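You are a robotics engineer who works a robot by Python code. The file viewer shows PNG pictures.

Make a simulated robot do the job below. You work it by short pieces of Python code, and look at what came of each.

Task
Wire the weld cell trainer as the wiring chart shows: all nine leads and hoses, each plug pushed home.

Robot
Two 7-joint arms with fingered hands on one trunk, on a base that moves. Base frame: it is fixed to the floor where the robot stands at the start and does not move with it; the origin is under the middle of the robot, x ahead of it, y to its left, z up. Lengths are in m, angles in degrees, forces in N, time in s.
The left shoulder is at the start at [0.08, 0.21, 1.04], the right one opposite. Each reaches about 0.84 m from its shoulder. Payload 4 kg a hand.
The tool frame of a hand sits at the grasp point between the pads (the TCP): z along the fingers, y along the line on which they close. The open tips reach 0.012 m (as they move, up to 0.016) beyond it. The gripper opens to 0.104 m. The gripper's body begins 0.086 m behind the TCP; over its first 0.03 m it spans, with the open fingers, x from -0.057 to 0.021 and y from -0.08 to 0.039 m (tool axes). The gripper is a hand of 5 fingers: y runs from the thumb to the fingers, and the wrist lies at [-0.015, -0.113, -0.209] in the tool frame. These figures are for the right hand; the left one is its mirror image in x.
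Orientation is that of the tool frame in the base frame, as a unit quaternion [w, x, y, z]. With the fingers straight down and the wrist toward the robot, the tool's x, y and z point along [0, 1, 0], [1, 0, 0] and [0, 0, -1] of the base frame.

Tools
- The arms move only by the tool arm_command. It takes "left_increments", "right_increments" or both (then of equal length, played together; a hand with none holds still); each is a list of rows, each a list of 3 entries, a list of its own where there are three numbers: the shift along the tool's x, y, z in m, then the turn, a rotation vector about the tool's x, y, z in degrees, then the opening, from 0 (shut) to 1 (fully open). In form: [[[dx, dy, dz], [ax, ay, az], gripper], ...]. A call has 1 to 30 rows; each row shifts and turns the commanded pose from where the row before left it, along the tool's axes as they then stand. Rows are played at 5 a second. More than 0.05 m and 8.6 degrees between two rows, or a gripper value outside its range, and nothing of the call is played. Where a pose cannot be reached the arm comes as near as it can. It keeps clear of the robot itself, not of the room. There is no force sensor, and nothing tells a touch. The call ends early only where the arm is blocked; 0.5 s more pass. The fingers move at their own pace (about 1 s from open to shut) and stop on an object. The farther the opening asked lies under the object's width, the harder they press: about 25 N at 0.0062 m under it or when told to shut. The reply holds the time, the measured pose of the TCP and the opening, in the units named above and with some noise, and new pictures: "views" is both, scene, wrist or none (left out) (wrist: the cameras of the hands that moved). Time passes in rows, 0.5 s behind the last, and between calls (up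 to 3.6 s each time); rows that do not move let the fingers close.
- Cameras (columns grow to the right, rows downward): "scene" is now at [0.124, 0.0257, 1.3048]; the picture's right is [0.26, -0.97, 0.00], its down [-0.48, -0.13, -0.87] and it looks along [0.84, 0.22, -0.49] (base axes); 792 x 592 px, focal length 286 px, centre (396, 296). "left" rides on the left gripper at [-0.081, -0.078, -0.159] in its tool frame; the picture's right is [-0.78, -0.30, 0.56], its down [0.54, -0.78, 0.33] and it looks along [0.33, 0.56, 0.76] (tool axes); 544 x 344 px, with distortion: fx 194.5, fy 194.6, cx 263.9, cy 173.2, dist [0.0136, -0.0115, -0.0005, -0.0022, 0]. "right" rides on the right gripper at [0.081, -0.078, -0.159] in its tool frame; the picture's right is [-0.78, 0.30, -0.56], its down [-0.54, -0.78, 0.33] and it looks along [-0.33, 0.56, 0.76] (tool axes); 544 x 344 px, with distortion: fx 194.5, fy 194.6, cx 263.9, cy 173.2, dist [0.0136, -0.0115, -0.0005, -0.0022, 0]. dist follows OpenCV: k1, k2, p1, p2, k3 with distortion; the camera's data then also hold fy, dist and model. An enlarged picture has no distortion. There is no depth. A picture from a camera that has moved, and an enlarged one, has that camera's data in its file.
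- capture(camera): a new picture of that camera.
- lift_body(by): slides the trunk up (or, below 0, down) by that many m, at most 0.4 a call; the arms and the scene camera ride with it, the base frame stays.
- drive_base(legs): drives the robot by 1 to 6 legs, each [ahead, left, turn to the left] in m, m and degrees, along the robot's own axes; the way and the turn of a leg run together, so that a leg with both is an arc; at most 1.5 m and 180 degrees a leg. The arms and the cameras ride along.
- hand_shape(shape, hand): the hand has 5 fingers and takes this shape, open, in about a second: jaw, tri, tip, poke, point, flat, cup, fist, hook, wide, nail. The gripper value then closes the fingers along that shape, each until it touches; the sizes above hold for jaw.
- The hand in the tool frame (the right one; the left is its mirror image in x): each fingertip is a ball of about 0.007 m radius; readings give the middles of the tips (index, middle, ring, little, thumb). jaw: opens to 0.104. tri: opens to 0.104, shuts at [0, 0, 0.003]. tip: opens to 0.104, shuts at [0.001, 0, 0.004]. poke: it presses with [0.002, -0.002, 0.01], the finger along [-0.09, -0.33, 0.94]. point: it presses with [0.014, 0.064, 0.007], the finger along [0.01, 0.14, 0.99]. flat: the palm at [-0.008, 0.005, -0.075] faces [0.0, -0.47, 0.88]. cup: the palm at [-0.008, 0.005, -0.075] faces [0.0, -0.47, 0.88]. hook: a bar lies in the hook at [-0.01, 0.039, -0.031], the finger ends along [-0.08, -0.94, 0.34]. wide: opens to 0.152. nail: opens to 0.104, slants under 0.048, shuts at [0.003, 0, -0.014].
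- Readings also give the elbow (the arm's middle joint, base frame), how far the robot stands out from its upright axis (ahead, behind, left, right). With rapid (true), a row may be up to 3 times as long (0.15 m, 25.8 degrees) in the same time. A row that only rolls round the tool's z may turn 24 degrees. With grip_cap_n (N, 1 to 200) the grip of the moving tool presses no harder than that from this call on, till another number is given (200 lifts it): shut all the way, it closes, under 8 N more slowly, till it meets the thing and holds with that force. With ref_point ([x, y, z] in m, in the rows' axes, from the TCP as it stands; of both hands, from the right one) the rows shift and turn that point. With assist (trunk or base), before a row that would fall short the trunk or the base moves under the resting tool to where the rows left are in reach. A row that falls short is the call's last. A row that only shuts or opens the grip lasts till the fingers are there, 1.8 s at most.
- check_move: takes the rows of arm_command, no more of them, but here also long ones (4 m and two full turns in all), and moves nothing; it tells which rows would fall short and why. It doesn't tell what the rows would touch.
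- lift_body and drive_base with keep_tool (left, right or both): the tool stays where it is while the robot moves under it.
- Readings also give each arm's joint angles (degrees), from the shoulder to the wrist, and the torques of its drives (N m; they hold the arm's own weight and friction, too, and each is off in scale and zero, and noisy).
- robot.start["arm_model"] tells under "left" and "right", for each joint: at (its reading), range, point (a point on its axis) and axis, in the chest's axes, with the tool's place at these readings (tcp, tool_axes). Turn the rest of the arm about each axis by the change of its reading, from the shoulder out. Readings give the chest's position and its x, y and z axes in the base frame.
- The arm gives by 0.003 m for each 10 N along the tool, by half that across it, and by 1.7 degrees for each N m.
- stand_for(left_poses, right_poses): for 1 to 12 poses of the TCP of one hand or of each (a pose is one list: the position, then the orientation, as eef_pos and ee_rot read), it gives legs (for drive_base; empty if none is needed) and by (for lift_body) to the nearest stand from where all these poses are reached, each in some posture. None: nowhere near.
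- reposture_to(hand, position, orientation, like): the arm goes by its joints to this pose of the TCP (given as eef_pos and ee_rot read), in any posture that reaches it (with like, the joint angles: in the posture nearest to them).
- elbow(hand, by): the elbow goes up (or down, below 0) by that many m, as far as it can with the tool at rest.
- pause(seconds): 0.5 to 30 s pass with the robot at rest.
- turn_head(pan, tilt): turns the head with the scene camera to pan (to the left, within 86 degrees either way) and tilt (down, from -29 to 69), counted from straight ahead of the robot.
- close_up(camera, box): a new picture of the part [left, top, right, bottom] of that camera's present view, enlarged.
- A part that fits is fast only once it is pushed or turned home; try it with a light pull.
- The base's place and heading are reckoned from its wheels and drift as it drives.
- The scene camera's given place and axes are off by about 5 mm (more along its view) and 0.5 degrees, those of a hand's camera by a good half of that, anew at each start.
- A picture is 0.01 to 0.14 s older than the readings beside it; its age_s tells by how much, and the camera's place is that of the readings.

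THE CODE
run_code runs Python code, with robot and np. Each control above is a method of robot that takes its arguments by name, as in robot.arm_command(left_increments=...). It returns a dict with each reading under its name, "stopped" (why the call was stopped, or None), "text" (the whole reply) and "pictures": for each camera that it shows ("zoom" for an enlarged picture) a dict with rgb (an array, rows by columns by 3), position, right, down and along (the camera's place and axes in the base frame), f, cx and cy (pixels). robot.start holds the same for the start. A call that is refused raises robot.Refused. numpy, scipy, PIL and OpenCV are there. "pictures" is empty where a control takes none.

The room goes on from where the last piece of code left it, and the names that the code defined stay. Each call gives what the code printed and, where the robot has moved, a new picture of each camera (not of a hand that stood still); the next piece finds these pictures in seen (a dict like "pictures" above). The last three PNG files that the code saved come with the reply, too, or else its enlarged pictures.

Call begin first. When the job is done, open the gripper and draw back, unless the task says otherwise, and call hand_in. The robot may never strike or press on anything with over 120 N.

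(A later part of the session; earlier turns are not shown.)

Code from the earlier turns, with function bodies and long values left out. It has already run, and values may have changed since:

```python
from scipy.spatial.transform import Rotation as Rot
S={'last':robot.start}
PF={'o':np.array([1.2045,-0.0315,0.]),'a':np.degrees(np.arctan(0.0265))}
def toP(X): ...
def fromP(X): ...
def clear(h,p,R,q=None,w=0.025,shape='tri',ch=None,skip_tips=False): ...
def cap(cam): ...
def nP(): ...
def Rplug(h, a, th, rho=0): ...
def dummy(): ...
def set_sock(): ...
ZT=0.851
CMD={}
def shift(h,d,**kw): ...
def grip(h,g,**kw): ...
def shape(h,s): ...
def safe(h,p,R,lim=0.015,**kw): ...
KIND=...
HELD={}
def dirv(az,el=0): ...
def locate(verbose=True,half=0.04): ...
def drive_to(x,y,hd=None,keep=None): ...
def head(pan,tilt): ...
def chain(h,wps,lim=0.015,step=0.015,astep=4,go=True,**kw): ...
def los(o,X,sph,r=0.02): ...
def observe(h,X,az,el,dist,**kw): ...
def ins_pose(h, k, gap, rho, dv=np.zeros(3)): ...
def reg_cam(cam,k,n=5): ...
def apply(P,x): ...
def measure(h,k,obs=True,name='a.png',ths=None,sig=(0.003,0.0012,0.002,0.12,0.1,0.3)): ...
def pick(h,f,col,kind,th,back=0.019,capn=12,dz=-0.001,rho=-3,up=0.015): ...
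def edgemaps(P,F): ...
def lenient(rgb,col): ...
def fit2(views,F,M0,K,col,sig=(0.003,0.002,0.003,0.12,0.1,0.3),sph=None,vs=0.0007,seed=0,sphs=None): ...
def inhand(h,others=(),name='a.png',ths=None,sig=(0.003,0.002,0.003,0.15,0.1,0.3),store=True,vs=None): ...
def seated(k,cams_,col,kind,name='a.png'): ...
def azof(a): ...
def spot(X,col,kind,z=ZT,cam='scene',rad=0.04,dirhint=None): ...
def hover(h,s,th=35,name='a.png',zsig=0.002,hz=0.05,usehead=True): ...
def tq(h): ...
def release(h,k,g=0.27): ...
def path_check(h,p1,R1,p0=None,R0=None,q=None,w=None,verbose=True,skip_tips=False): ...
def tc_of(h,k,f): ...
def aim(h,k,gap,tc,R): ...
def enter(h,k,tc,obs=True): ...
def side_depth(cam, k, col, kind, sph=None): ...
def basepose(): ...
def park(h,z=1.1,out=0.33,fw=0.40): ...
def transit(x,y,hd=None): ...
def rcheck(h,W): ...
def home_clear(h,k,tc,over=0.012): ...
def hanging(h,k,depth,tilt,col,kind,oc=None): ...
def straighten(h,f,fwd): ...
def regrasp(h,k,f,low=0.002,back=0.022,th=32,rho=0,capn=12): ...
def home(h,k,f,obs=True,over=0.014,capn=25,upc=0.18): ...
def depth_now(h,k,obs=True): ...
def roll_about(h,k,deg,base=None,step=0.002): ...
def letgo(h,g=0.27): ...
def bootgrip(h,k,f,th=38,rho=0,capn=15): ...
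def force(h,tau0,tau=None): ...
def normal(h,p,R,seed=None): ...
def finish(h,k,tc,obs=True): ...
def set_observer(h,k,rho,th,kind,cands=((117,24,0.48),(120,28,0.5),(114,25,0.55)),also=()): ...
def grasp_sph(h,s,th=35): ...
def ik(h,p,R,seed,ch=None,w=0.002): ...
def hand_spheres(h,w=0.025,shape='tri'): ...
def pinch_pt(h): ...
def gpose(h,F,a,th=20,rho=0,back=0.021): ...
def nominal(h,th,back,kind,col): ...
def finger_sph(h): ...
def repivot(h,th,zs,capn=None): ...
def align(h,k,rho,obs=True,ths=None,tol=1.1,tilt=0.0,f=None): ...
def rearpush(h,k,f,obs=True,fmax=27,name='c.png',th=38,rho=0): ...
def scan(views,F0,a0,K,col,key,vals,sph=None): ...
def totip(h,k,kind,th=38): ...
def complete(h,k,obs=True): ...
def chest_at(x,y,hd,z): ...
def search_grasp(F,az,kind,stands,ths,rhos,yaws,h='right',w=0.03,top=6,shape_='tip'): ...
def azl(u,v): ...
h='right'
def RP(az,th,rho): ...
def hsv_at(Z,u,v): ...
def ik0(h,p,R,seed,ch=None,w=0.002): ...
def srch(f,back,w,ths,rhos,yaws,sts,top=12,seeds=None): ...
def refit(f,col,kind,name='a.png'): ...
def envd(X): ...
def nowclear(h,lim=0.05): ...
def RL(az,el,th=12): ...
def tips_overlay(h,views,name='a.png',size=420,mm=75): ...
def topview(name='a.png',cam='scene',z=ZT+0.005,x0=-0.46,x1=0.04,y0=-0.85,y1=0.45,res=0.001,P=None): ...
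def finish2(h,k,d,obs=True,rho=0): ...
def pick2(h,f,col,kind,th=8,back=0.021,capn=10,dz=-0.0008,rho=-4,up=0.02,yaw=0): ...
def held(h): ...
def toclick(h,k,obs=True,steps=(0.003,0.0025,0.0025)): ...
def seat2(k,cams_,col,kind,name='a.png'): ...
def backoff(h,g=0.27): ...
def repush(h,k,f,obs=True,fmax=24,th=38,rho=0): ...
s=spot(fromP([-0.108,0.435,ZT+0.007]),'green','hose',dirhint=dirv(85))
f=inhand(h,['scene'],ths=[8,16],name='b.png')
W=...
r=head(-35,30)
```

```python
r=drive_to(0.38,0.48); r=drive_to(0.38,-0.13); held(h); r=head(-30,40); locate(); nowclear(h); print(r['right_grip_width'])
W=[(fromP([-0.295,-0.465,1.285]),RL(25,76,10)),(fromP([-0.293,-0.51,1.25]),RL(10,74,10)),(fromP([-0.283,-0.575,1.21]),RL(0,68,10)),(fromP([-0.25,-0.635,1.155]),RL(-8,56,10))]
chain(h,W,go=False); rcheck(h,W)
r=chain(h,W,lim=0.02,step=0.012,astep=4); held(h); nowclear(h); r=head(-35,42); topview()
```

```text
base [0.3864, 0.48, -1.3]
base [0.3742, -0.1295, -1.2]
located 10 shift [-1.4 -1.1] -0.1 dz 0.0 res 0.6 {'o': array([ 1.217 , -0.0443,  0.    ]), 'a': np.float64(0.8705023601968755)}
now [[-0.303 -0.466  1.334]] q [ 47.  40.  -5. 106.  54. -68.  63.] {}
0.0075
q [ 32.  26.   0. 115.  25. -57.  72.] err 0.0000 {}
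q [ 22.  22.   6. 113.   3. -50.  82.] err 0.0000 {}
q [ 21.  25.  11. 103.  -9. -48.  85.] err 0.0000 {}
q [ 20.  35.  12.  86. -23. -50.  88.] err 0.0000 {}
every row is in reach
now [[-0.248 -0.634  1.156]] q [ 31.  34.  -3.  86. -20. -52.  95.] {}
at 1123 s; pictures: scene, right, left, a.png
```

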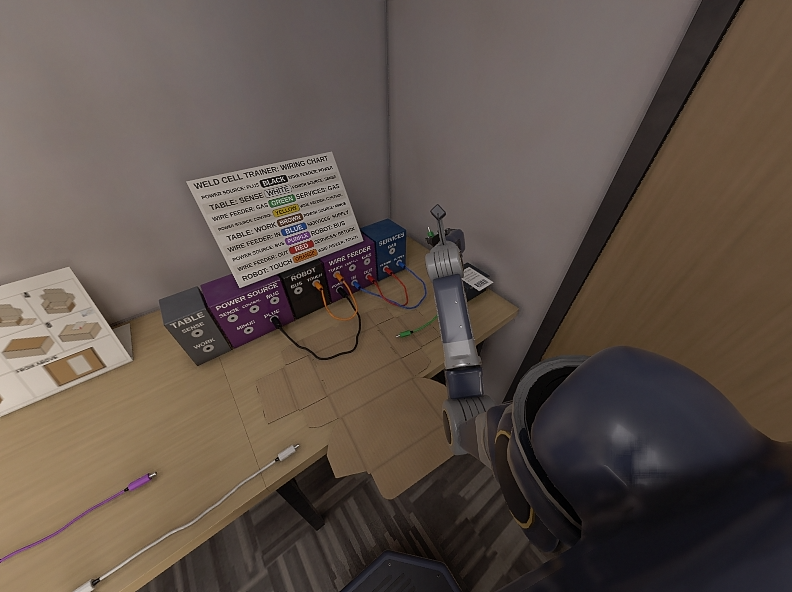

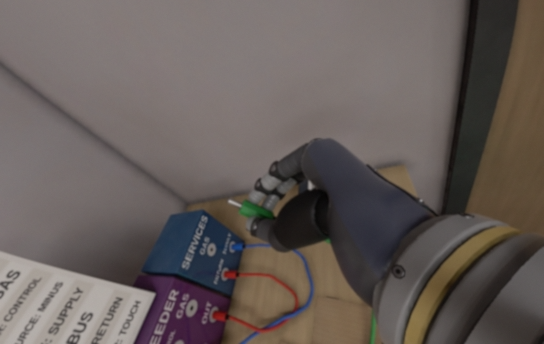

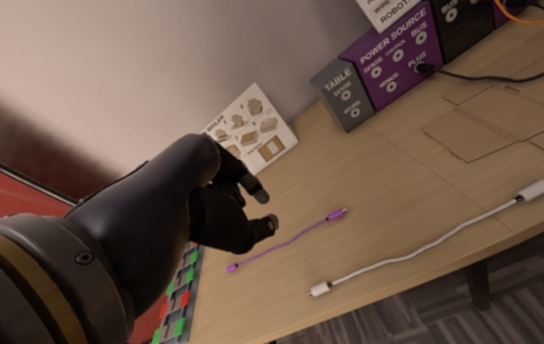

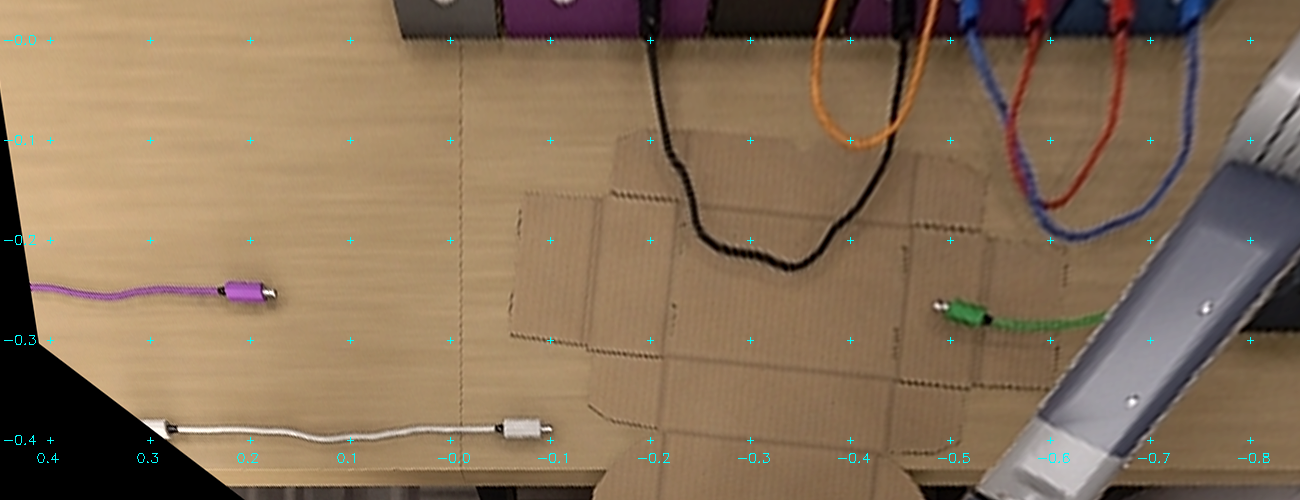

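```python
r=drive_to(0.43,-0.33,0,keep='right'); held(h)
W=[(fromP([-0.205,-0.665,1.098]),RL(-6,42,10)),(fromP([-0.155,-0.672,1.04]),RL(-2,24,10))]
r=chain(h,W,lim=0.02,step=0.012,astep=4); held(h); nowclear(h)
r=drive_to(0.555,-0.45,0,keep='right'); held(h); r=head(-5,42); locate()
W=[(fromP([-0.115,-0.668,1.0]),RL(1,10,10))]
r=chain(h,W,lim=0.02,step=0.012,astep=4); held(h); nowclear(h); k='S_GAS'; print(r['right_grip_width'])
set_observer(h,k,0,10,'hose'); f=inhand(h,['left'],name='b.png',ths=[8,16]); topview()
```

```text
base [0.427, -0.3332, -0.3]
now [[-0.154 -0.672  1.04 ]] q [ 13.  39.  -9.  75. -30. -80.  96.] {}
base [0.5578, -0.4427, -0.2]
located 10 shift [2.3 1.4] -0.08 dz 0.4 res 0.3 {'o': array([ 1.2192, -0.0429,  0.    ]), 'a': np.float64(0.7855808713705686)}
now [[-0.117 -0.669  1.   ]] q [   1.   29.  -13.   87.  -34. -102.   95.] {}
0.0088
home pose q [ -8.  52.   3.  45. -40. -91.  95.] err 0.0000 {'panel': 0.005, 'chart': 0.027}
obs [ 1.0666 -0.3999  0.9957] [ 29.  21. -33.  88.  57. -70.   8.] clear 0.051 gap 0.201 (-30, 0.45) los 0.005
in hand theta 17.0 yaw 0.4 vs pinch (fwd,side,up) [18.1 -2.  -1.7] tip moved [-2.6 -2.   4.9] [0.61, 0.61] [(91.9, 0.0), (91.9, 0.1), (91.8, 0.1)]
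at 1141 s; pictures: scene, right, left, b.png, a.png
```

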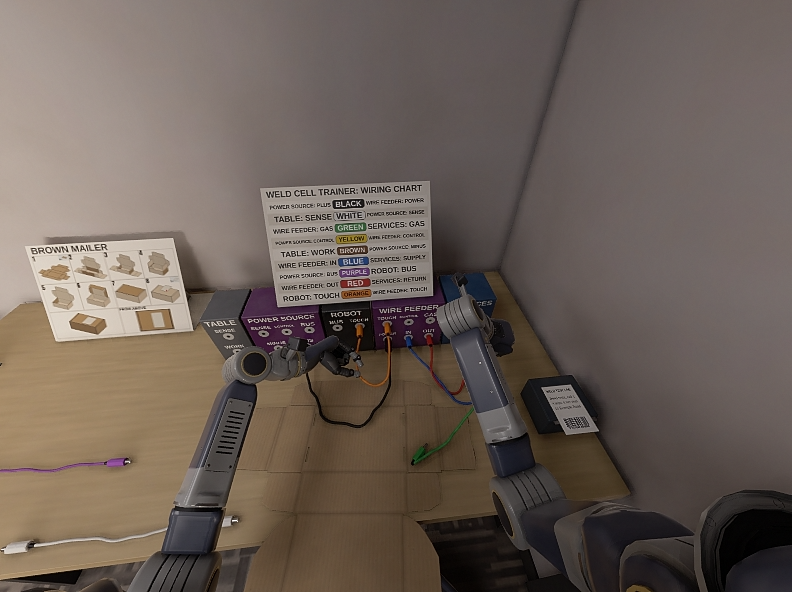

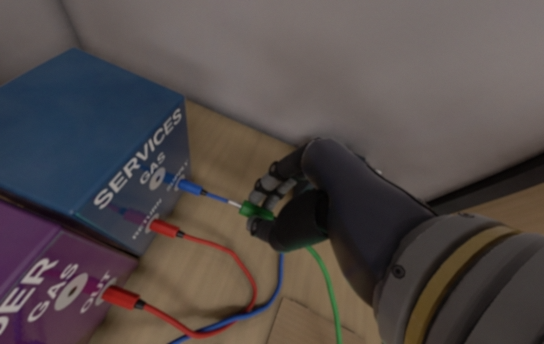

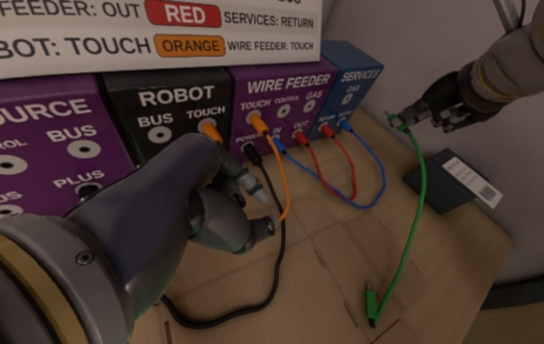

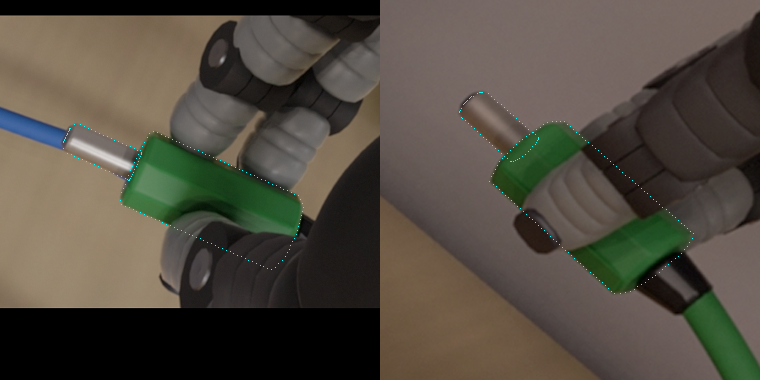

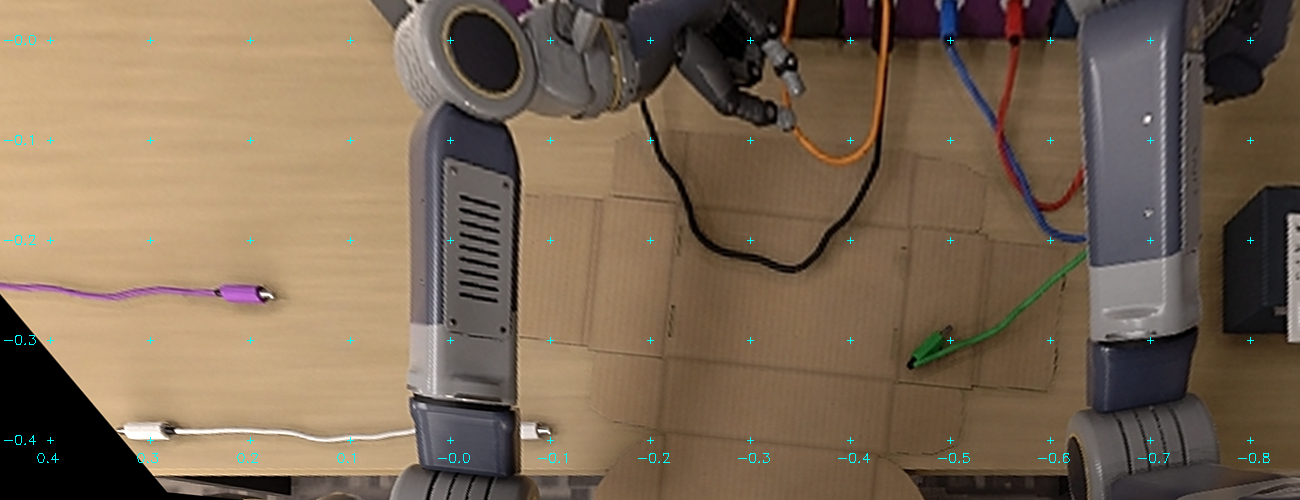

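```python
p,R=ins_pose(h,k,0.025,0); r=safe(h,p,R,lim=0.012,step=0.01,astep=3); held(h)
tc,f=align(h,k,0,ths=[12,20]); home_clear(h,k,tc,over=0.0)
if np.hypot(*f['err'][1:])<0.0018: f=enter(h,k,tc)
```

```text
in hand theta 17.4 yaw 1.7 vs pinch (fwd,side,up) [18.  -1.6 -2.2] tip moved [-0.3  1.1  0.7] [0.59, 0.47] [(78.5, 0.0), (78.4, 0.1), (78.3, 0.1)]
S_GAS tip (in,left,up) mm [-24.1  -1.2   0.6] axis left -1.3 up -0.1 deg | rings 0 0 5 0.2 bias [0. 0. 0.] landing [ 0.7 -0.   0.8] w 0.0088
in hand theta 16.8 yaw 0.1 vs pinch (fwd,side,up) [18.4 -1.4 -1.9] tip moved [ 0.5 -0.7 -0.5] [0.62, 0.45] [(79.4, 0.0), (79.0, 0.1), (78.7, 0.1)]
S_GAS tip (in,left,up) mm [-12.5  -0.   -0.3] axis left 1.3 up 0.4 deg | rings 0 0 5 0.2 bias [0. 0. 0.] landing [-1.2 -0.5 -0.4] w 0.0088
in hand theta 16.0 yaw -1.4 vs pinch (fwd,side,up) [18.3 -1.6 -2.6] tip moved [-0.1 -1.9  0.4] [0.61, 0.45] [(79.9, 0.0), (79.9, 0.0), (79.5, 0.3)]
S_GAS tip (in,left,up) mm [-4.2  1.3  0.9] axis left 2.5 up 1.1 deg | rings 0 0 5 0.2 bias [0. 0. 0.] landing [ 0.  -0.8  0.8] w 0.0091
in hand theta 16.0 yaw -1.9 vs pinch (fwd,side,up) [18.8 -0.6 -2.6] tip moved [0.  0.5 0. ] [0.59, 0.47] [(78.7, 0.0), (78.6, 0.1), (78.4, 0.2)]
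S_GAS tip (in,left,up) mm [-2.9  1.1 -0.1] axis left 0.9 up 0.1 deg | rings 0 0 5 0.2 bias [0. 0. 0.] landing [0.3 0.6 0.2] w 0.0091
at home: q [ -2.  48.  -9.  53. -32. -91. 101.] err 0.0000 {'panel(body)': 0.024}
in hand theta 15.7 yaw 0.8 vs pinch (fwd,side,up) [17.  -1.9 -2.2] tip moved [-1.6  0.8 -1. ] [0.43, 0.33] [(53.3, 0.0), (53.2, 0.1), (53.1, 0.3)]
S_GAS tip (in,left,up) mm [ 3.4 -1.4  0.1] axis left -1.5 up 0.3 deg | rings 0 0 4 0.2 bias [0. 0. 0.] landing [-1.3 -0.7 -0.2] w 0.009
at 1147 s; pictures: scene, right, a.png, b.png
```

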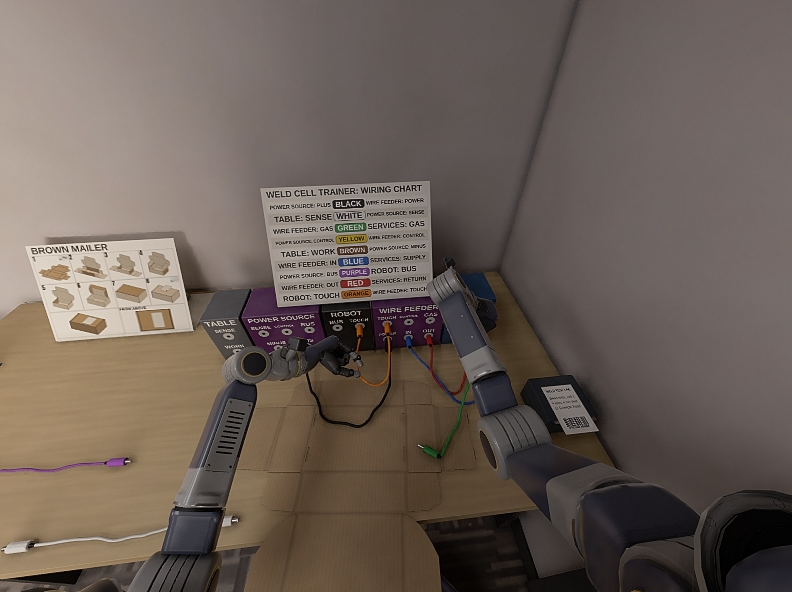

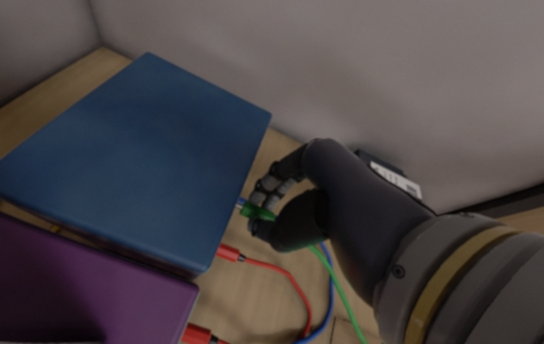

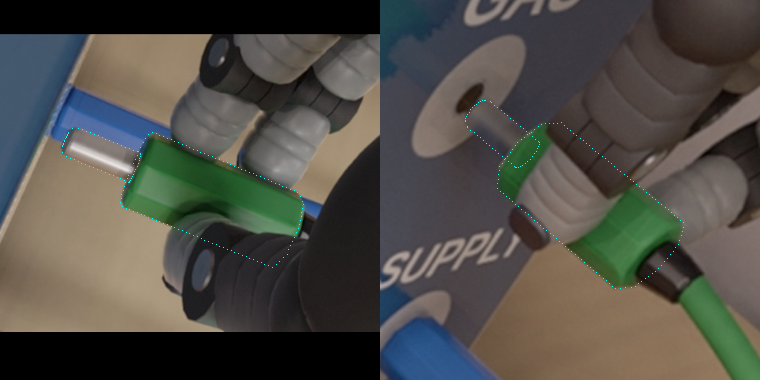

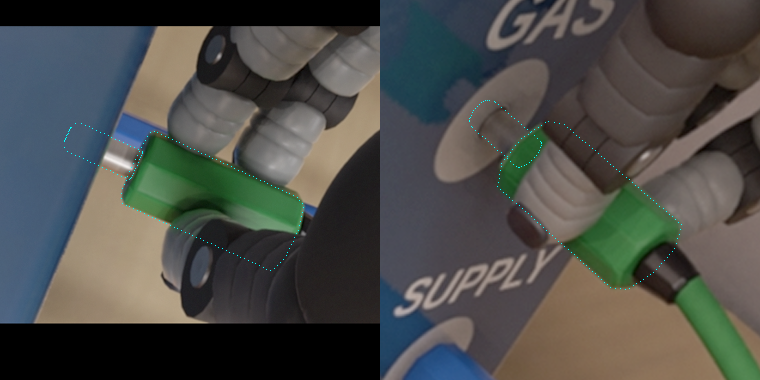

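```python
d=toclick(h,k,steps=(0.004,0.003,0.0025))
if d>-9: finish2(h,k,d)
```

```text
shoulder -6.8 [0.32] lag 1.3 0.009
tip [ 4.3 -0.1 -0.4] axis [-1.   7.7] [0.6, 0.5] [(103.7, 0.0), (103.5, 0.1), (103.3, 0.4)] bias [0.4 0.9 0.3]
landed [-0.5 -0.1 -0.8]
w 0.0015
  shoulder -0.7 [0.47] F [ 9.6  1.6 -0. ] [-6.8 -1.5  1.1] 0.0015
  shoulder -0.7 [0.48] F [17.4  2.1 -0.2] [-9.9 -2.4 -0.2] 0.0015
  shoulder -0.6 [0.47] F [22.8  4.1  2.5] [-13.6  -4.1  -0.9] 0.0015
  relaxed lag [4.  1.7 0.1]
S_GAS shoulder (in,left,up) mm [ 0.  -0.1 -0.1] [0.53, 0.45] [(93.5, 0.0), (93.4, 0.0), (93.4, 0.1)]
at 1171 s; pictures: scene, right, a.png, c.png, b.png
```

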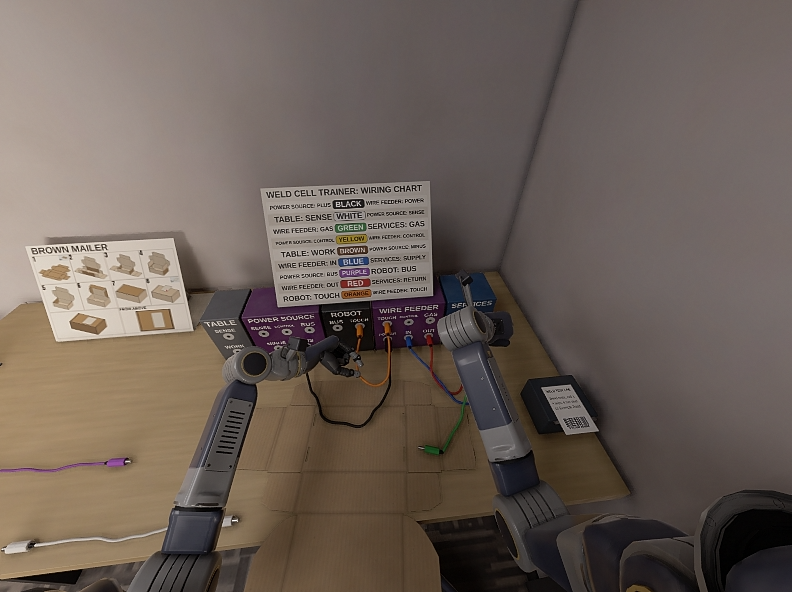

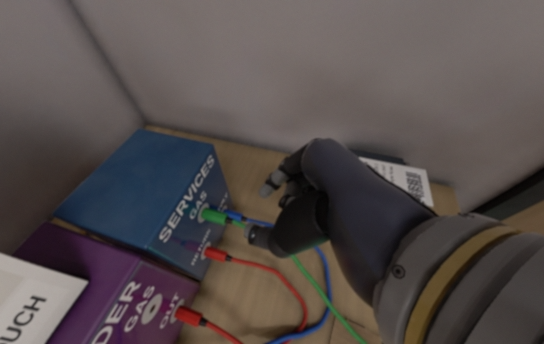

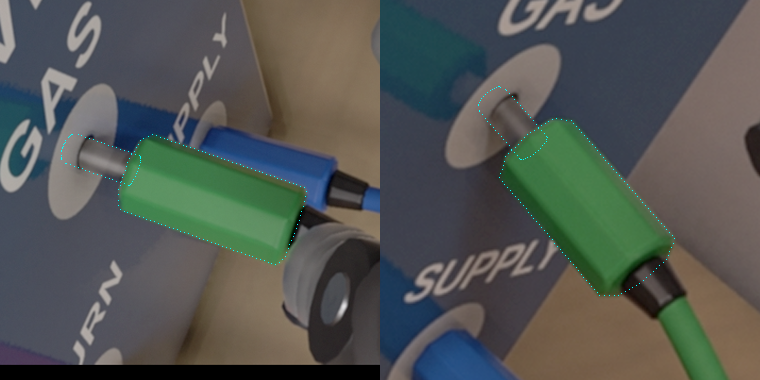

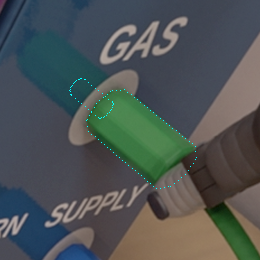

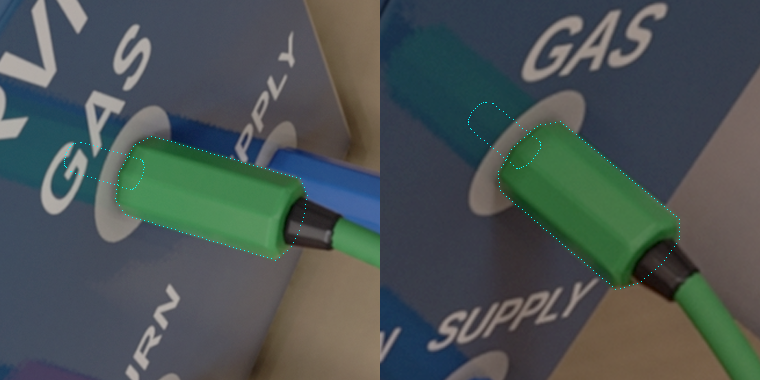

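```python
r=shift(h,[-0.06,0,0.05]); r=shift('left',[-0.03,0.0,0.04]); r=drive_to(0.55,-0.34); r=head(-12,46); locate(); k='WF_GAS'
s=spot(fromP([-0.29,-0.51,ZT+0.011]),'green','hose',z=ZT+0.004,dirhint=dirv(80),rad=0.05); print(toP(s['F']))
set_observer(h,k,0,10,'hose',also=[grasp_sph(h,s,10)])
r=shape(h,'tri'); r=grip(h,0.27)
pg,Rg=gpose(h,s['F'],s['a'],10,-3,0.019)
W=[(fromP([-0.22,-0.55,1.04]),Rplug(h,dirv(40),22,0)),(pg+[0,0,0.1],Rg)]
r=chain(h,W,lim=0.02,step=0.03,astep=7); nowclear(h)
f=hover(h,s,th=10,zsig=0.001)
```

```text
base [0.552, -0.3478, -0.2]
located 6 shift [ 0.7 -1.2] 0.01 dz 0.4 res 0.5 {'o': array([ 1.2199, -0.044 ,  0.    ]), 'a': np.float64(0.7990249897217675)}
spot [ 0.9259 -0.5408  0.8623] az 75 score 0.91
[[-0.3009 -0.4927  0.8623]]
home pose q [ -9.  54.   2.  42. -40. -90.  97.] err 0.0000 {'panel': 0.005, 'chart': 0.023}
obs [ 1.0658 -0.2885  0.9957] [ 31.  22. -33.  86.  59. -71.   6.] clear 0.093 gap 0.205 (-30, 0.45) los 0.005
now [[-0.306 -0.516  0.965]] q [ 13. -19.  -3. 129.   5. -69.   7.] {}
lying [ 0.9265 -0.5404  0.8627] az 73 under 0.8554 [0.67, 0.6] [(123.4, 0.0), (123.4, 0.1), (123.3, 0.0)] [ 0.  -0.2  0. ]
at 1183 s; pictures: scene, right, left, a.png
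```

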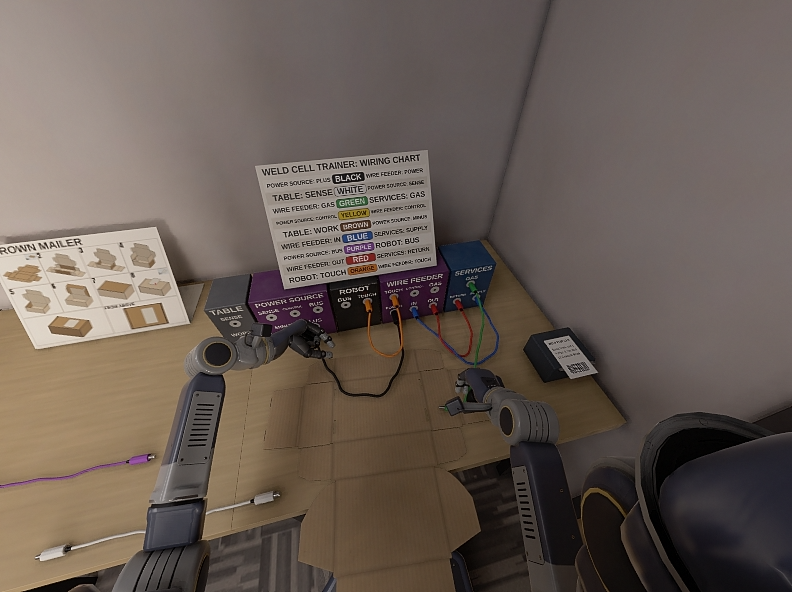

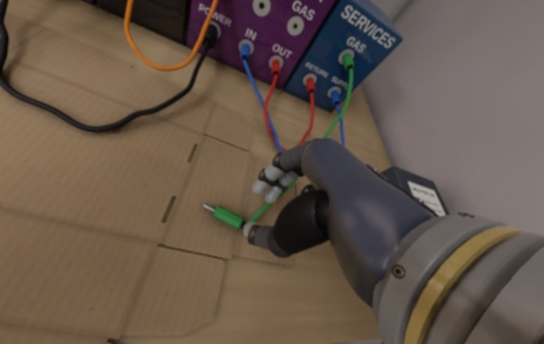

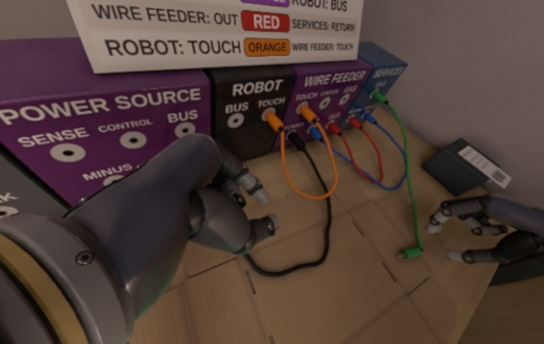

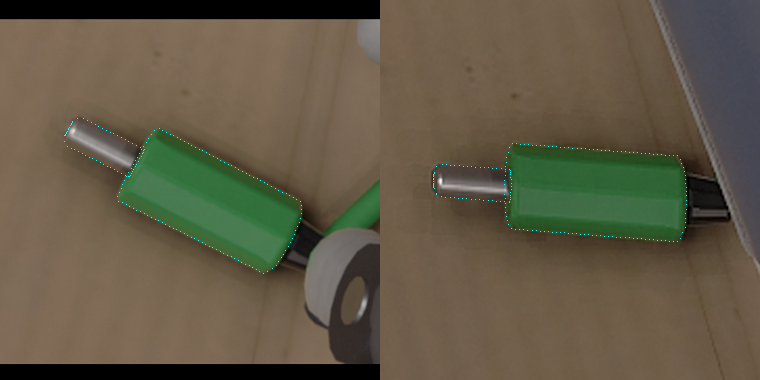

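```python
r=pick2(h,f,'green','hose',th=10,back=0.02,dz=-0.002); held(h)
W=[(fromP([-0.27,-0.51,0.925]),Rplug(h,dirv(58),10,-2)),(fromP([-0.22,-0.52,0.965]),Rplug(h,dirv(35),11,0)),(fromP([-0.165,-0.54,0.985]),Rplug(h,dirv(14,3),12,0)),(fromP([-0.115,-0.553,0.985]),Rplug(h,dirv(2,3),12,0))]
chain(h,W,go=False); rcheck(h,W)
r=chain(h,W,lim=0.015,step=0.015,astep=5); held(h); nowclear(h); print(r['right_grip_width'])
f=inhand(h,['left'],ths=[5,12,20],name='b.png')
```

```text
at grasp [1.2 0.2 0.6] z 0.8634 F [ 1.4  0.6 -5.1]
width 0.0097
width 0.0094
q [ 10. -13. -12. 118. -17. -67.  38.] err 0.0000 {'table': 0.042, 'card': 0.038}
q [  1.   6. -12. 110. -28. -91.  63.] err 0.0000 {}
q [ -4.  21.  -9.  97. -34. -99.  82.] err 0.0000 {}
q [  -6.   33.   -6.   79.  -36. -101.   93.] err 0.0000 {}
every row is in reach
now [[-0.113 -0.555  0.984]] q [   6.   34.  -24.   80.  -28. -105.   98.] {}
0.0078
in hand theta 11.7 yaw 1.4 vs pinch (fwd,side,up) [18.8 -1.6 -0.7] tip moved [-1.5 -4.4  1.3] [0.68, 0.68] [(101.7, 0.0), (101.6, 0.1), (101.6, 0.2)]
at 1195 s; pictures: scene, right, b.png
```

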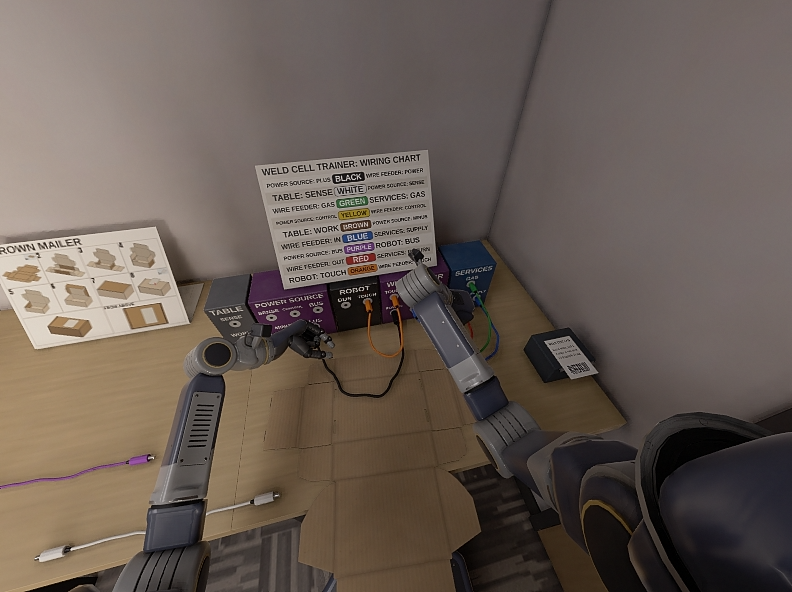

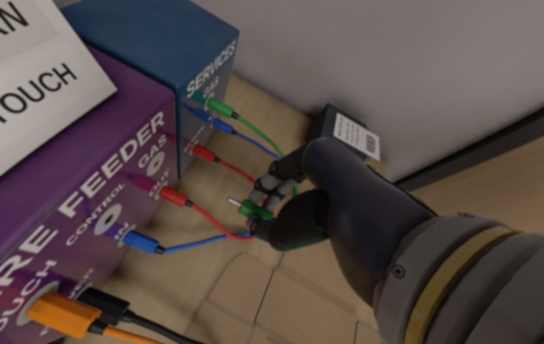

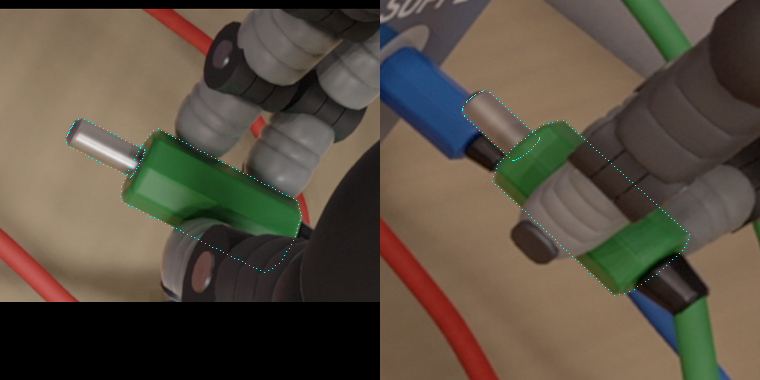

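```python
def insert(h,k,rho=0,ths=(10,18),obs=True):
    p,R=ins_pose(h,k,0.025,rho); r=safe(h,p,R,lim=0.01,step=0.01,astep=3); held(h)
    tc,f=align(h,k,rho,obs=obs,ths=list(ths)); c,e=home_clear(h,k,tc,over=0.0); S['tc']=tc
    if np.hypot(*f['err'][1:])>0.002 or c<0.004: print('not entering'); return f
    f=enter(h,k,tc,obs); l=KIND[HELD[h][0]]['l']; dep=f['err'][0]
    if dep>0.002 and dep<l-0.007:
        r=shift(h,nP()*max(0.0025,l-0.0055-dep),step=0.002,learn=False); f=measure(h,k,obs,name='b.png')
    return f
f=insert(h,k)
```

```text
in hand theta 11.2 yaw 0.6 vs pinch (fwd,side,up) [18.3 -0.9 -1.6] tip moved [0.2 0.4 0.7] [0.69, 0.55] [(92.7, 0.0), (92.5, 0.4), (92.5, 0.1)]
WF_GAS tip (in,left,up) mm [-25.7  -2.1  -1.4] axis left 0.6 up 0.6 deg | rings 0 0 5 0.3 bias [0. 0. 0.] landing [-0.8 -1.4 -0.7] w 0.0078
in hand theta 11.6 yaw 0.8 vs pinch (fwd,side,up) [18.4 -0.5 -1.5] tip moved [0.1 0.4 0.1] [0.68, 0.49] [(86.3, 0.0), (86.3, 0.0), (86.3, 0.0)]
WF_GAS tip (in,left,up) mm [-11.5  -1.1  -0. ] axis left -0.1 up -0.4 deg | rings 0 0 5 0.2 bias [0. 0. 0.] landing [-0.8 -1.  -0.1] w 0.0078
in hand theta 11.7 yaw 0.6 vs pinch (fwd,side,up) [17.  -1.9 -1.8] tip moved [-1.4 -1.5  0.1] [0.62, 0.46] [(78.6, 0.0), (78.2, 0.1), (77.9, 0.1)]
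WF_GAS tip (in,left,up) mm [-4.2  1.1 -0.8] axis left 0.2 up -0.3 deg | rings 0 0 5 0.2 bias [0. 0. 0.] landing [ 1.2 -0.6 -0.5] w 0.0078
at home: q [ -0.  54. -17.  44. -24. -93. 101.] err 0.0000 {'chart': 0.03, 'panel(body)': 0.019}
in hand theta 11.1 yaw 1.0 vs pinch (fwd,side,up) [18.  -0.5 -1.8] tip moved [-0.5  2.1 -0.4] [0.38, 0.36] [(51.1, 0.0), (51.0, 0.1), (50.9, 0.3)]
WF_GAS tip (in,left,up) mm [ 3.6 -2.3 -0.7] axis left -0.3 up 0.1 deg | rings 0 0 5 0.3 bias [0. 0. 0.] landing [-1.7 -0.9 -0.9] w 0.0082
in hand theta 14.8 yaw 8.5 vs pinch (fwd,side,up) [13.6 -0.8 -1.4] tip moved [-4.9  3.7  0.9] [0.17, 0.36] [(30.5, 0.0), (30.4, 2.3), (30.0, 2.7)]
WF_GAS tip (in,left,up) mm [ 3.4 -5.8 -2.1] axis left -7.8 up -3.7 deg | rings 0 0 4 0.2 bias [0. 0. 0.] landing [-2.9 -0.5 -0.3] w 0.0089
at 1202 s; pictures: scene, right, a.png, b.png
```

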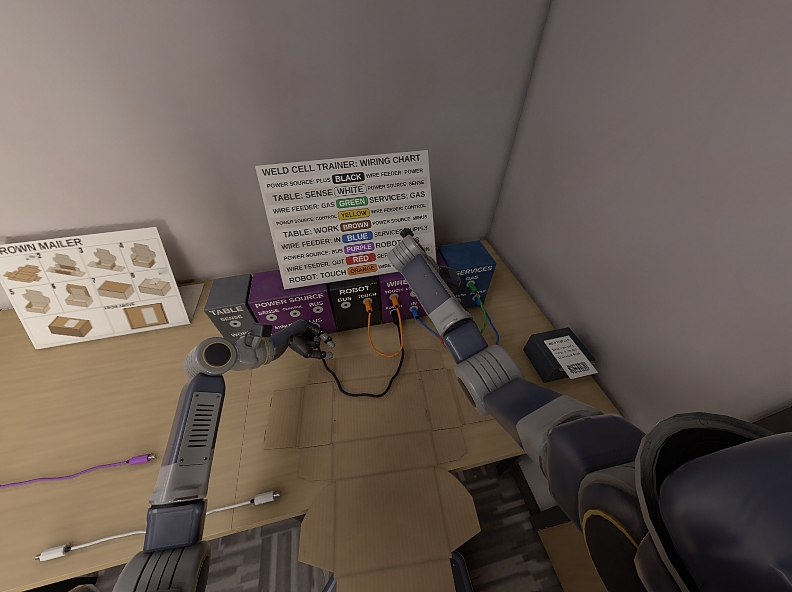

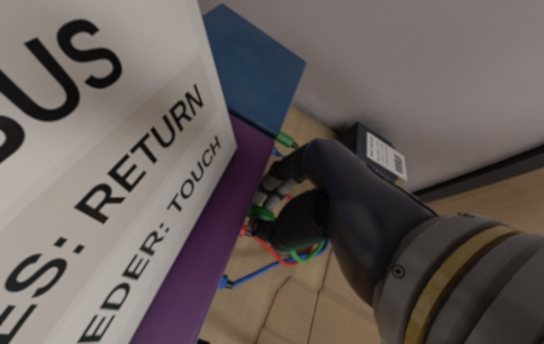

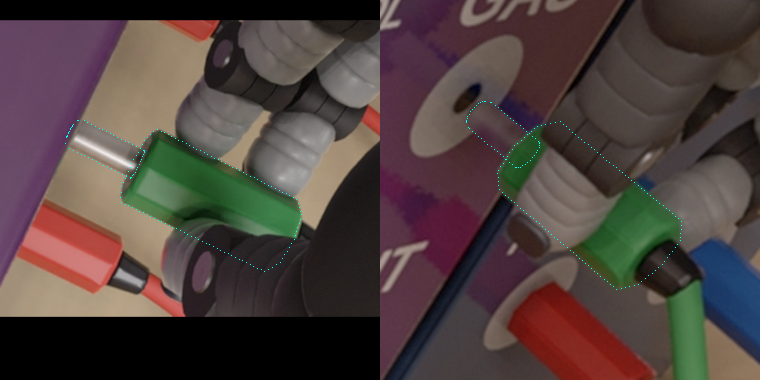

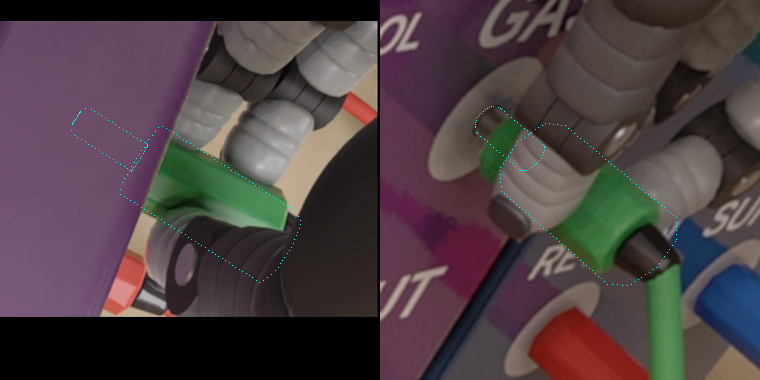

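```python
finish2(h,k,-6.5)
```

```text
tip [ 8.8 -0.1 -0.2] axis [0.  1.3] [0.55, 0.43] [(93.6, 0.0), (93.6, 0.2), (93.5, 0.0)] bias [1.3 1.  0.9]
landed [ 0.7 -0.4 -1.1]
landed [ 0.6  0.2 -1. ]
landed [ 0.3 -0.8 -0. ]
w 0.0
  shoulder -1.3 [0.47] F [11.8  0.9  0.5] [-5.4 -2.4  0.7] 0.0
  shoulder -0.3 [0.42] F [15.8  3.1  1.5] [-9.3 -2.5  0.8] 0.0
  shoulder -0.2 [0.4] F [24.1  3.1  1.6] [-13.6  -5.6  -0. ] 0.0
  relaxed lag [2.8 0.6 0.4]
WF_GAS shoulder (in,left,up) mm [-0.4  0.1  0. ] [0.53, 0.44] [(92.4, 0.0), (92.4, 0.0), (92.4, 0.0)]
at 1226 s; pictures: scene, right, a.png, c.png, b.png
```

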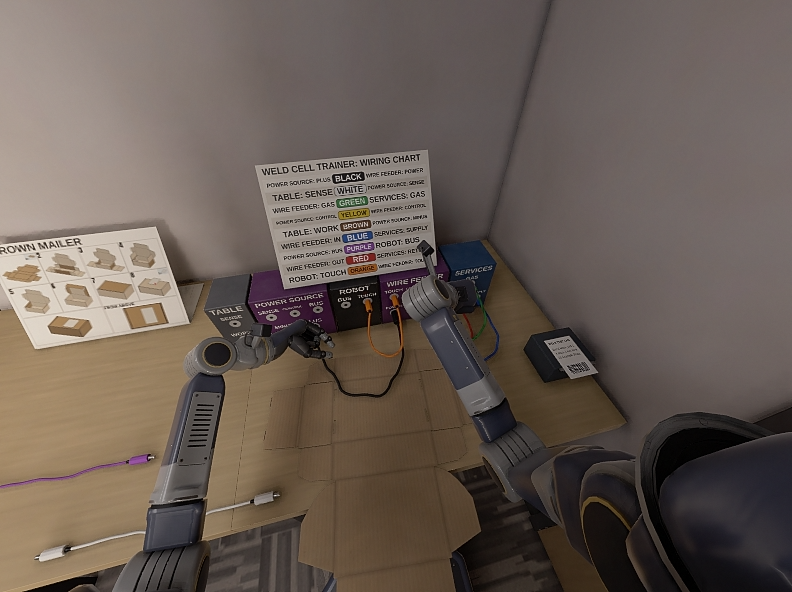

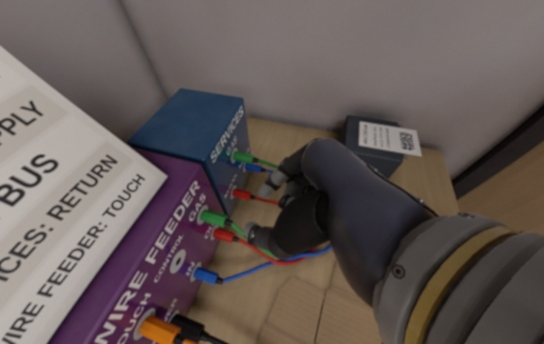

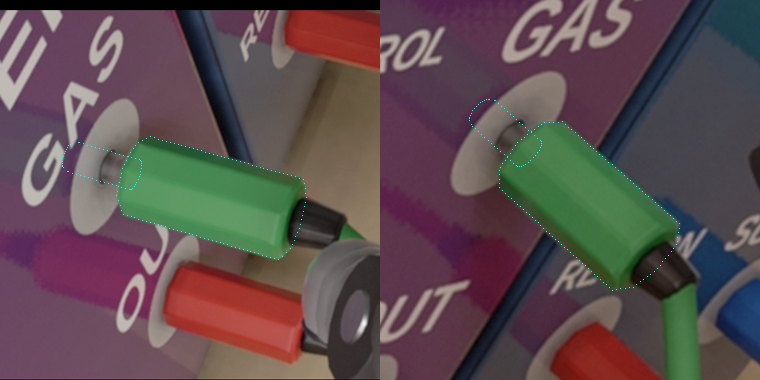

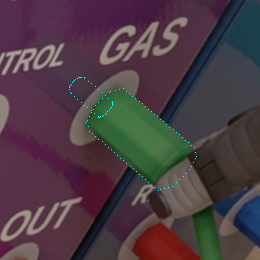

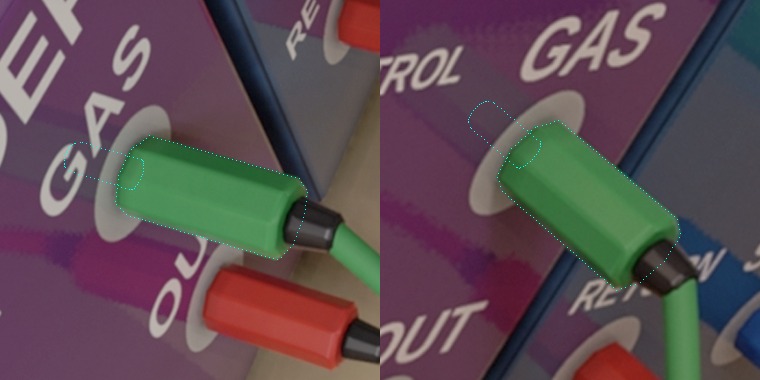

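```python
r=shift('left',[-0.04,0.06,0.10]); r=park('left',z=1.15,out=0.28)
r=shift('right',[-0.06,0,0.09]); r=park('right',z=1.17)
r=transit(0.5,0.28,0); r=head(-25,42); locate()
def pf_stand(x,y,hd,keep=None):
    X=fromP([x,y,0]); return drive_to(X[0],X[1],hd+PF['a'],keep=keep)
r=pf_stand(-0.49,0.32,33); r=head(-58,42); locate()
r=chain(h,[(fromP([0.1,0.08,1.18]),RP(85,-8,5)),(fromP([0.2,-0.01,1.13]),RP(75,-18,6))],lim=0.025,step=0.03,astep=6); nowclear(h)
r=pf_stand(-0.446,0.315,33,keep='right'); locate(); b,Rb=basepose(); print(toP(b),toP(b+Rb@[-0.065,-0.07,ZT])); nowclear(h); dummy()
```

```text
base [0.5022, 0.2753, -0.2]
located 8 shift [5.1 1.1] 0.06 dz -0.1 res 0.3 {'o': array([ 1.225 , -0.0429,  0.    ]), 'a': np.float64(0.8599565813631145)}
base [0.7378, 0.2646, 34.9]
located 1 shift [5.2 2.5] 0.33 dz -0.0 res 0.0 {'o': array([ 1.2302, -0.0404,  0.    ]), 'a': np.float64(1.191901632789142)}
now [[ 0.2   -0.011  1.13 ]] q [ 78.  68. -51.  77.  27. -96.  14.] {}
base [0.7745, 0.2727, 33.6]
located 1 shift [-0.5 -0.2] -0.03 dz 0.0 res 0.0 {'o': array([ 1.2298, -0.0406,  0.    ]), 'a': np.float64(1.1628573933895638)}
[[-0.4488  0.3224  0.    ]] [[-0.4661  0.2285  0.851 ]]
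now [[ 0.2  -0.01  1.13]] q [  82.   64.  -51.   87.   27. -101.   14.] {}
at 1251 s; pictures: scene, right, left, x.png
```

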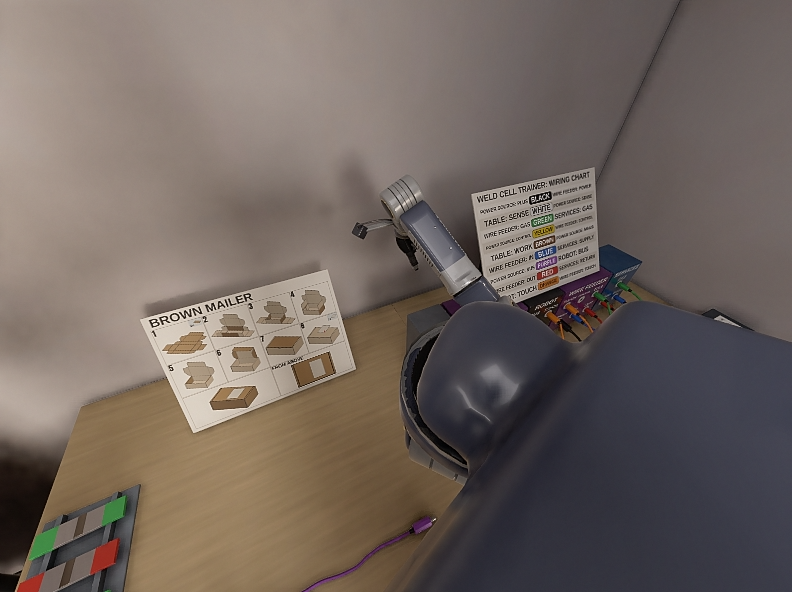

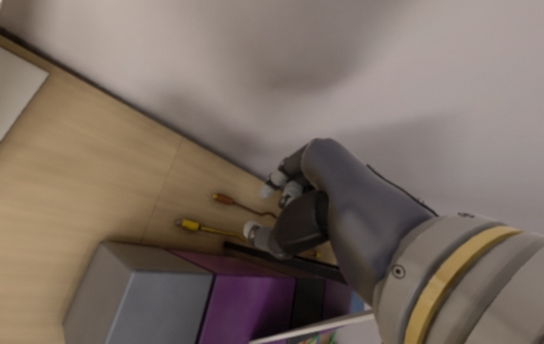

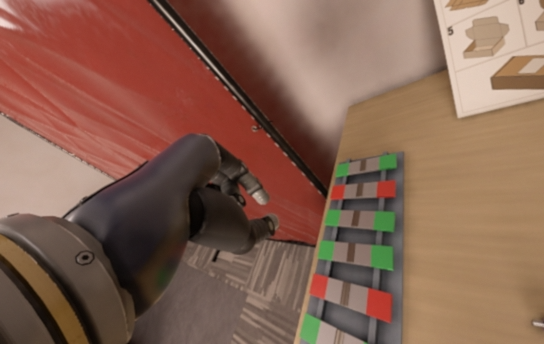

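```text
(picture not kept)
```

```python
r=safe(h,fromP([0.215,-0.02,1.07]),RP(75,-18,7),lim=0.025); nowclear(h)
fb=refit(dict(F=fromP([0.2515,-0.1351,0.861]),a=dirv(91)),'brown','pow'); fy=refit(dict(F=fromP([0.1743,-0.0703,0.859]),a=dirv(91)),'yellow','sig','b.png')
d=((fb['F']-fromP([0.2515,-0.1351,0.861]))+(fy['F']-fromP([0.1743,-0.0703,0.859])))/2; d=np.ravel(d); print(d); PF['o']=PF['o']+[d[0],d[1],0]; set_sock()
def pc0(h,W,w=None):
    p0,R0=CMD[h][:2]; q=np.array(S['last'][h+'_joint angles']); w=w or max(0.015,S['last'][h+'_grip_width']); sh=S['last'][h+'_shape']; allm=9
    for p1,R1 in W:
        dR=Rot.from_matrix(R0.T@R1).as_rotvec(); n=int(max(1,np.ceil(np.linalg.norm(p1-p0)/0.02),np.ceil(np.degrees(np.linalg.norm(dR))/6))); worst={}; em=0
        for i in range(1,n+1):
            p=p0+(p1-p0)*i/n; R=R0@Rot.from_rotvec(dR*i/n).as_matrix(); q,e,a=ik0(h,p,R,q); em=max(em,e+a/300)
            for k_,v in clear(h,p,R,q,w,sh).items(): worst[k_]=min(worst.get(k_,9),v)
        print(toP(p1).round(3),q.round(0),'err %.4f'%em,{k_:v for k_,v in worst.items() if v<0.05}); p0,R0=p1,R1
for th,rho,yw in ((-15,9,-15),(-18,10,-18),(-12,8,-20)):
    Rg=Rplug(h,dirv(azof(fb['a'])+yw),th,rho); pg=fb['F']-0.017*fb['a']-Rg@[0,0,0.0035]
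    W=[(fromP([0.25,-0.06,0.99]),Rg),(pg+[0,0.03,0.05],Rg),(pg+[0,0,0.02],Rg),(pg,Rg)]; print(th,rho,yw); pc0(h,W,0.036); rcheck(h,W)
```

```text
now [[ 0.216 -0.02   1.071]] q [ 82.  59. -53.  81.  23. -92.  13.] {}
brown [[ 0.2505 -0.1345  0.8611]] 90.5 [0.48] [(45.3, 0.0), (45.3, 0.1), (45.2, 0.1)]
yellow [[ 0.1726 -0.0698  0.8593]] 90.5 [0.68] [(60.9, 0.0), (60.9, 0.1), (60.8, 0.0)]
[-0.0014  0.0005  0.0002]
-15 9 -15
[[ 0.25 -0.06  0.99]] [ 80.  57. -53.  62.  24. -76.   8.] err 0.0000 {'wall': 0.041}
[[ 0.253 -0.121  0.914]] [ 79.  56. -52.  43.  27. -59.  -1.] err 0.0000 {'table': 0.048, 'wall': 0.037}
[[ 0.253 -0.151  0.884]] [ 77.  58. -51.  31.  30. -50.  -7.] err 0.0000 {'table': 0.018, 'panel': 0.036, 'chart': 0.035, 'wall': 0.038}
[[ 0.253 -0.151  0.864]] [ 75.  58. -50.  26.  31. -46.  -8.] err 0.0000 {'table': -0.002, 'panel': 0.02, 'chart': 0.036, 'wall': 0.038}
every row is in reach
-18 10 -18
[[ 0.25 -0.06  0.99]] [ 78.  58. -54.  60.  22. -78.  11.] err 0.0000 {'wall': 0.038}
[[ 0.253 -0.121  0.914]] [ 77.  57. -54.  42.  23. -60.   4.] err 0.0000 {'table': 0.048, 'wall': 0.034}
[[ 0.253 -0.151  0.884]] [ 75.  59. -52.  29.  26. -51.  -1.] err 0.0000 {'table': 0.018, 'panel': 0.038, 'chart': 0.045, 'wall': 0.035}
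[[ 0.253 -0.151  0.864]] [ 73.  59. -52.  25.  26. -47.  -2.] err 0.0000 {'table': -0.002, 'panel': 0.023, 'chart': 0.047, 'wall': 0.035}
every row is in reach
-12 8 -20
[[ 0.25 -0.06  0.99]] [ 80.  56. -52.  62.  23. -76.  13.] err 0.0000 {'wall': 0.042}
[[ 0.253 -0.122  0.914]] [ 79.  56. -51.  43.  26. -59.   4.] err 0.0000 {'table': 0.049, 'wall': 0.038}
[[ 0.253 -0.152  0.884]] [ 77.  58. -49.  31.  29. -50.  -2.] err 0.0000 {'table': 0.019, 'panel': 0.036, 'chart': 0.032, 'wall': 0.039}
[[ 0.253 -0.152  0.864]] [ 75.  58. -49.  26.  30. -47.  -3.] err 0.0000 {'table': -0.001, 'panel': 0.02, 'chart': 0.034, 'wall': 0.039}
every row is in reach
at 1253 s; pictures: scene, right, a.png, b.png
```

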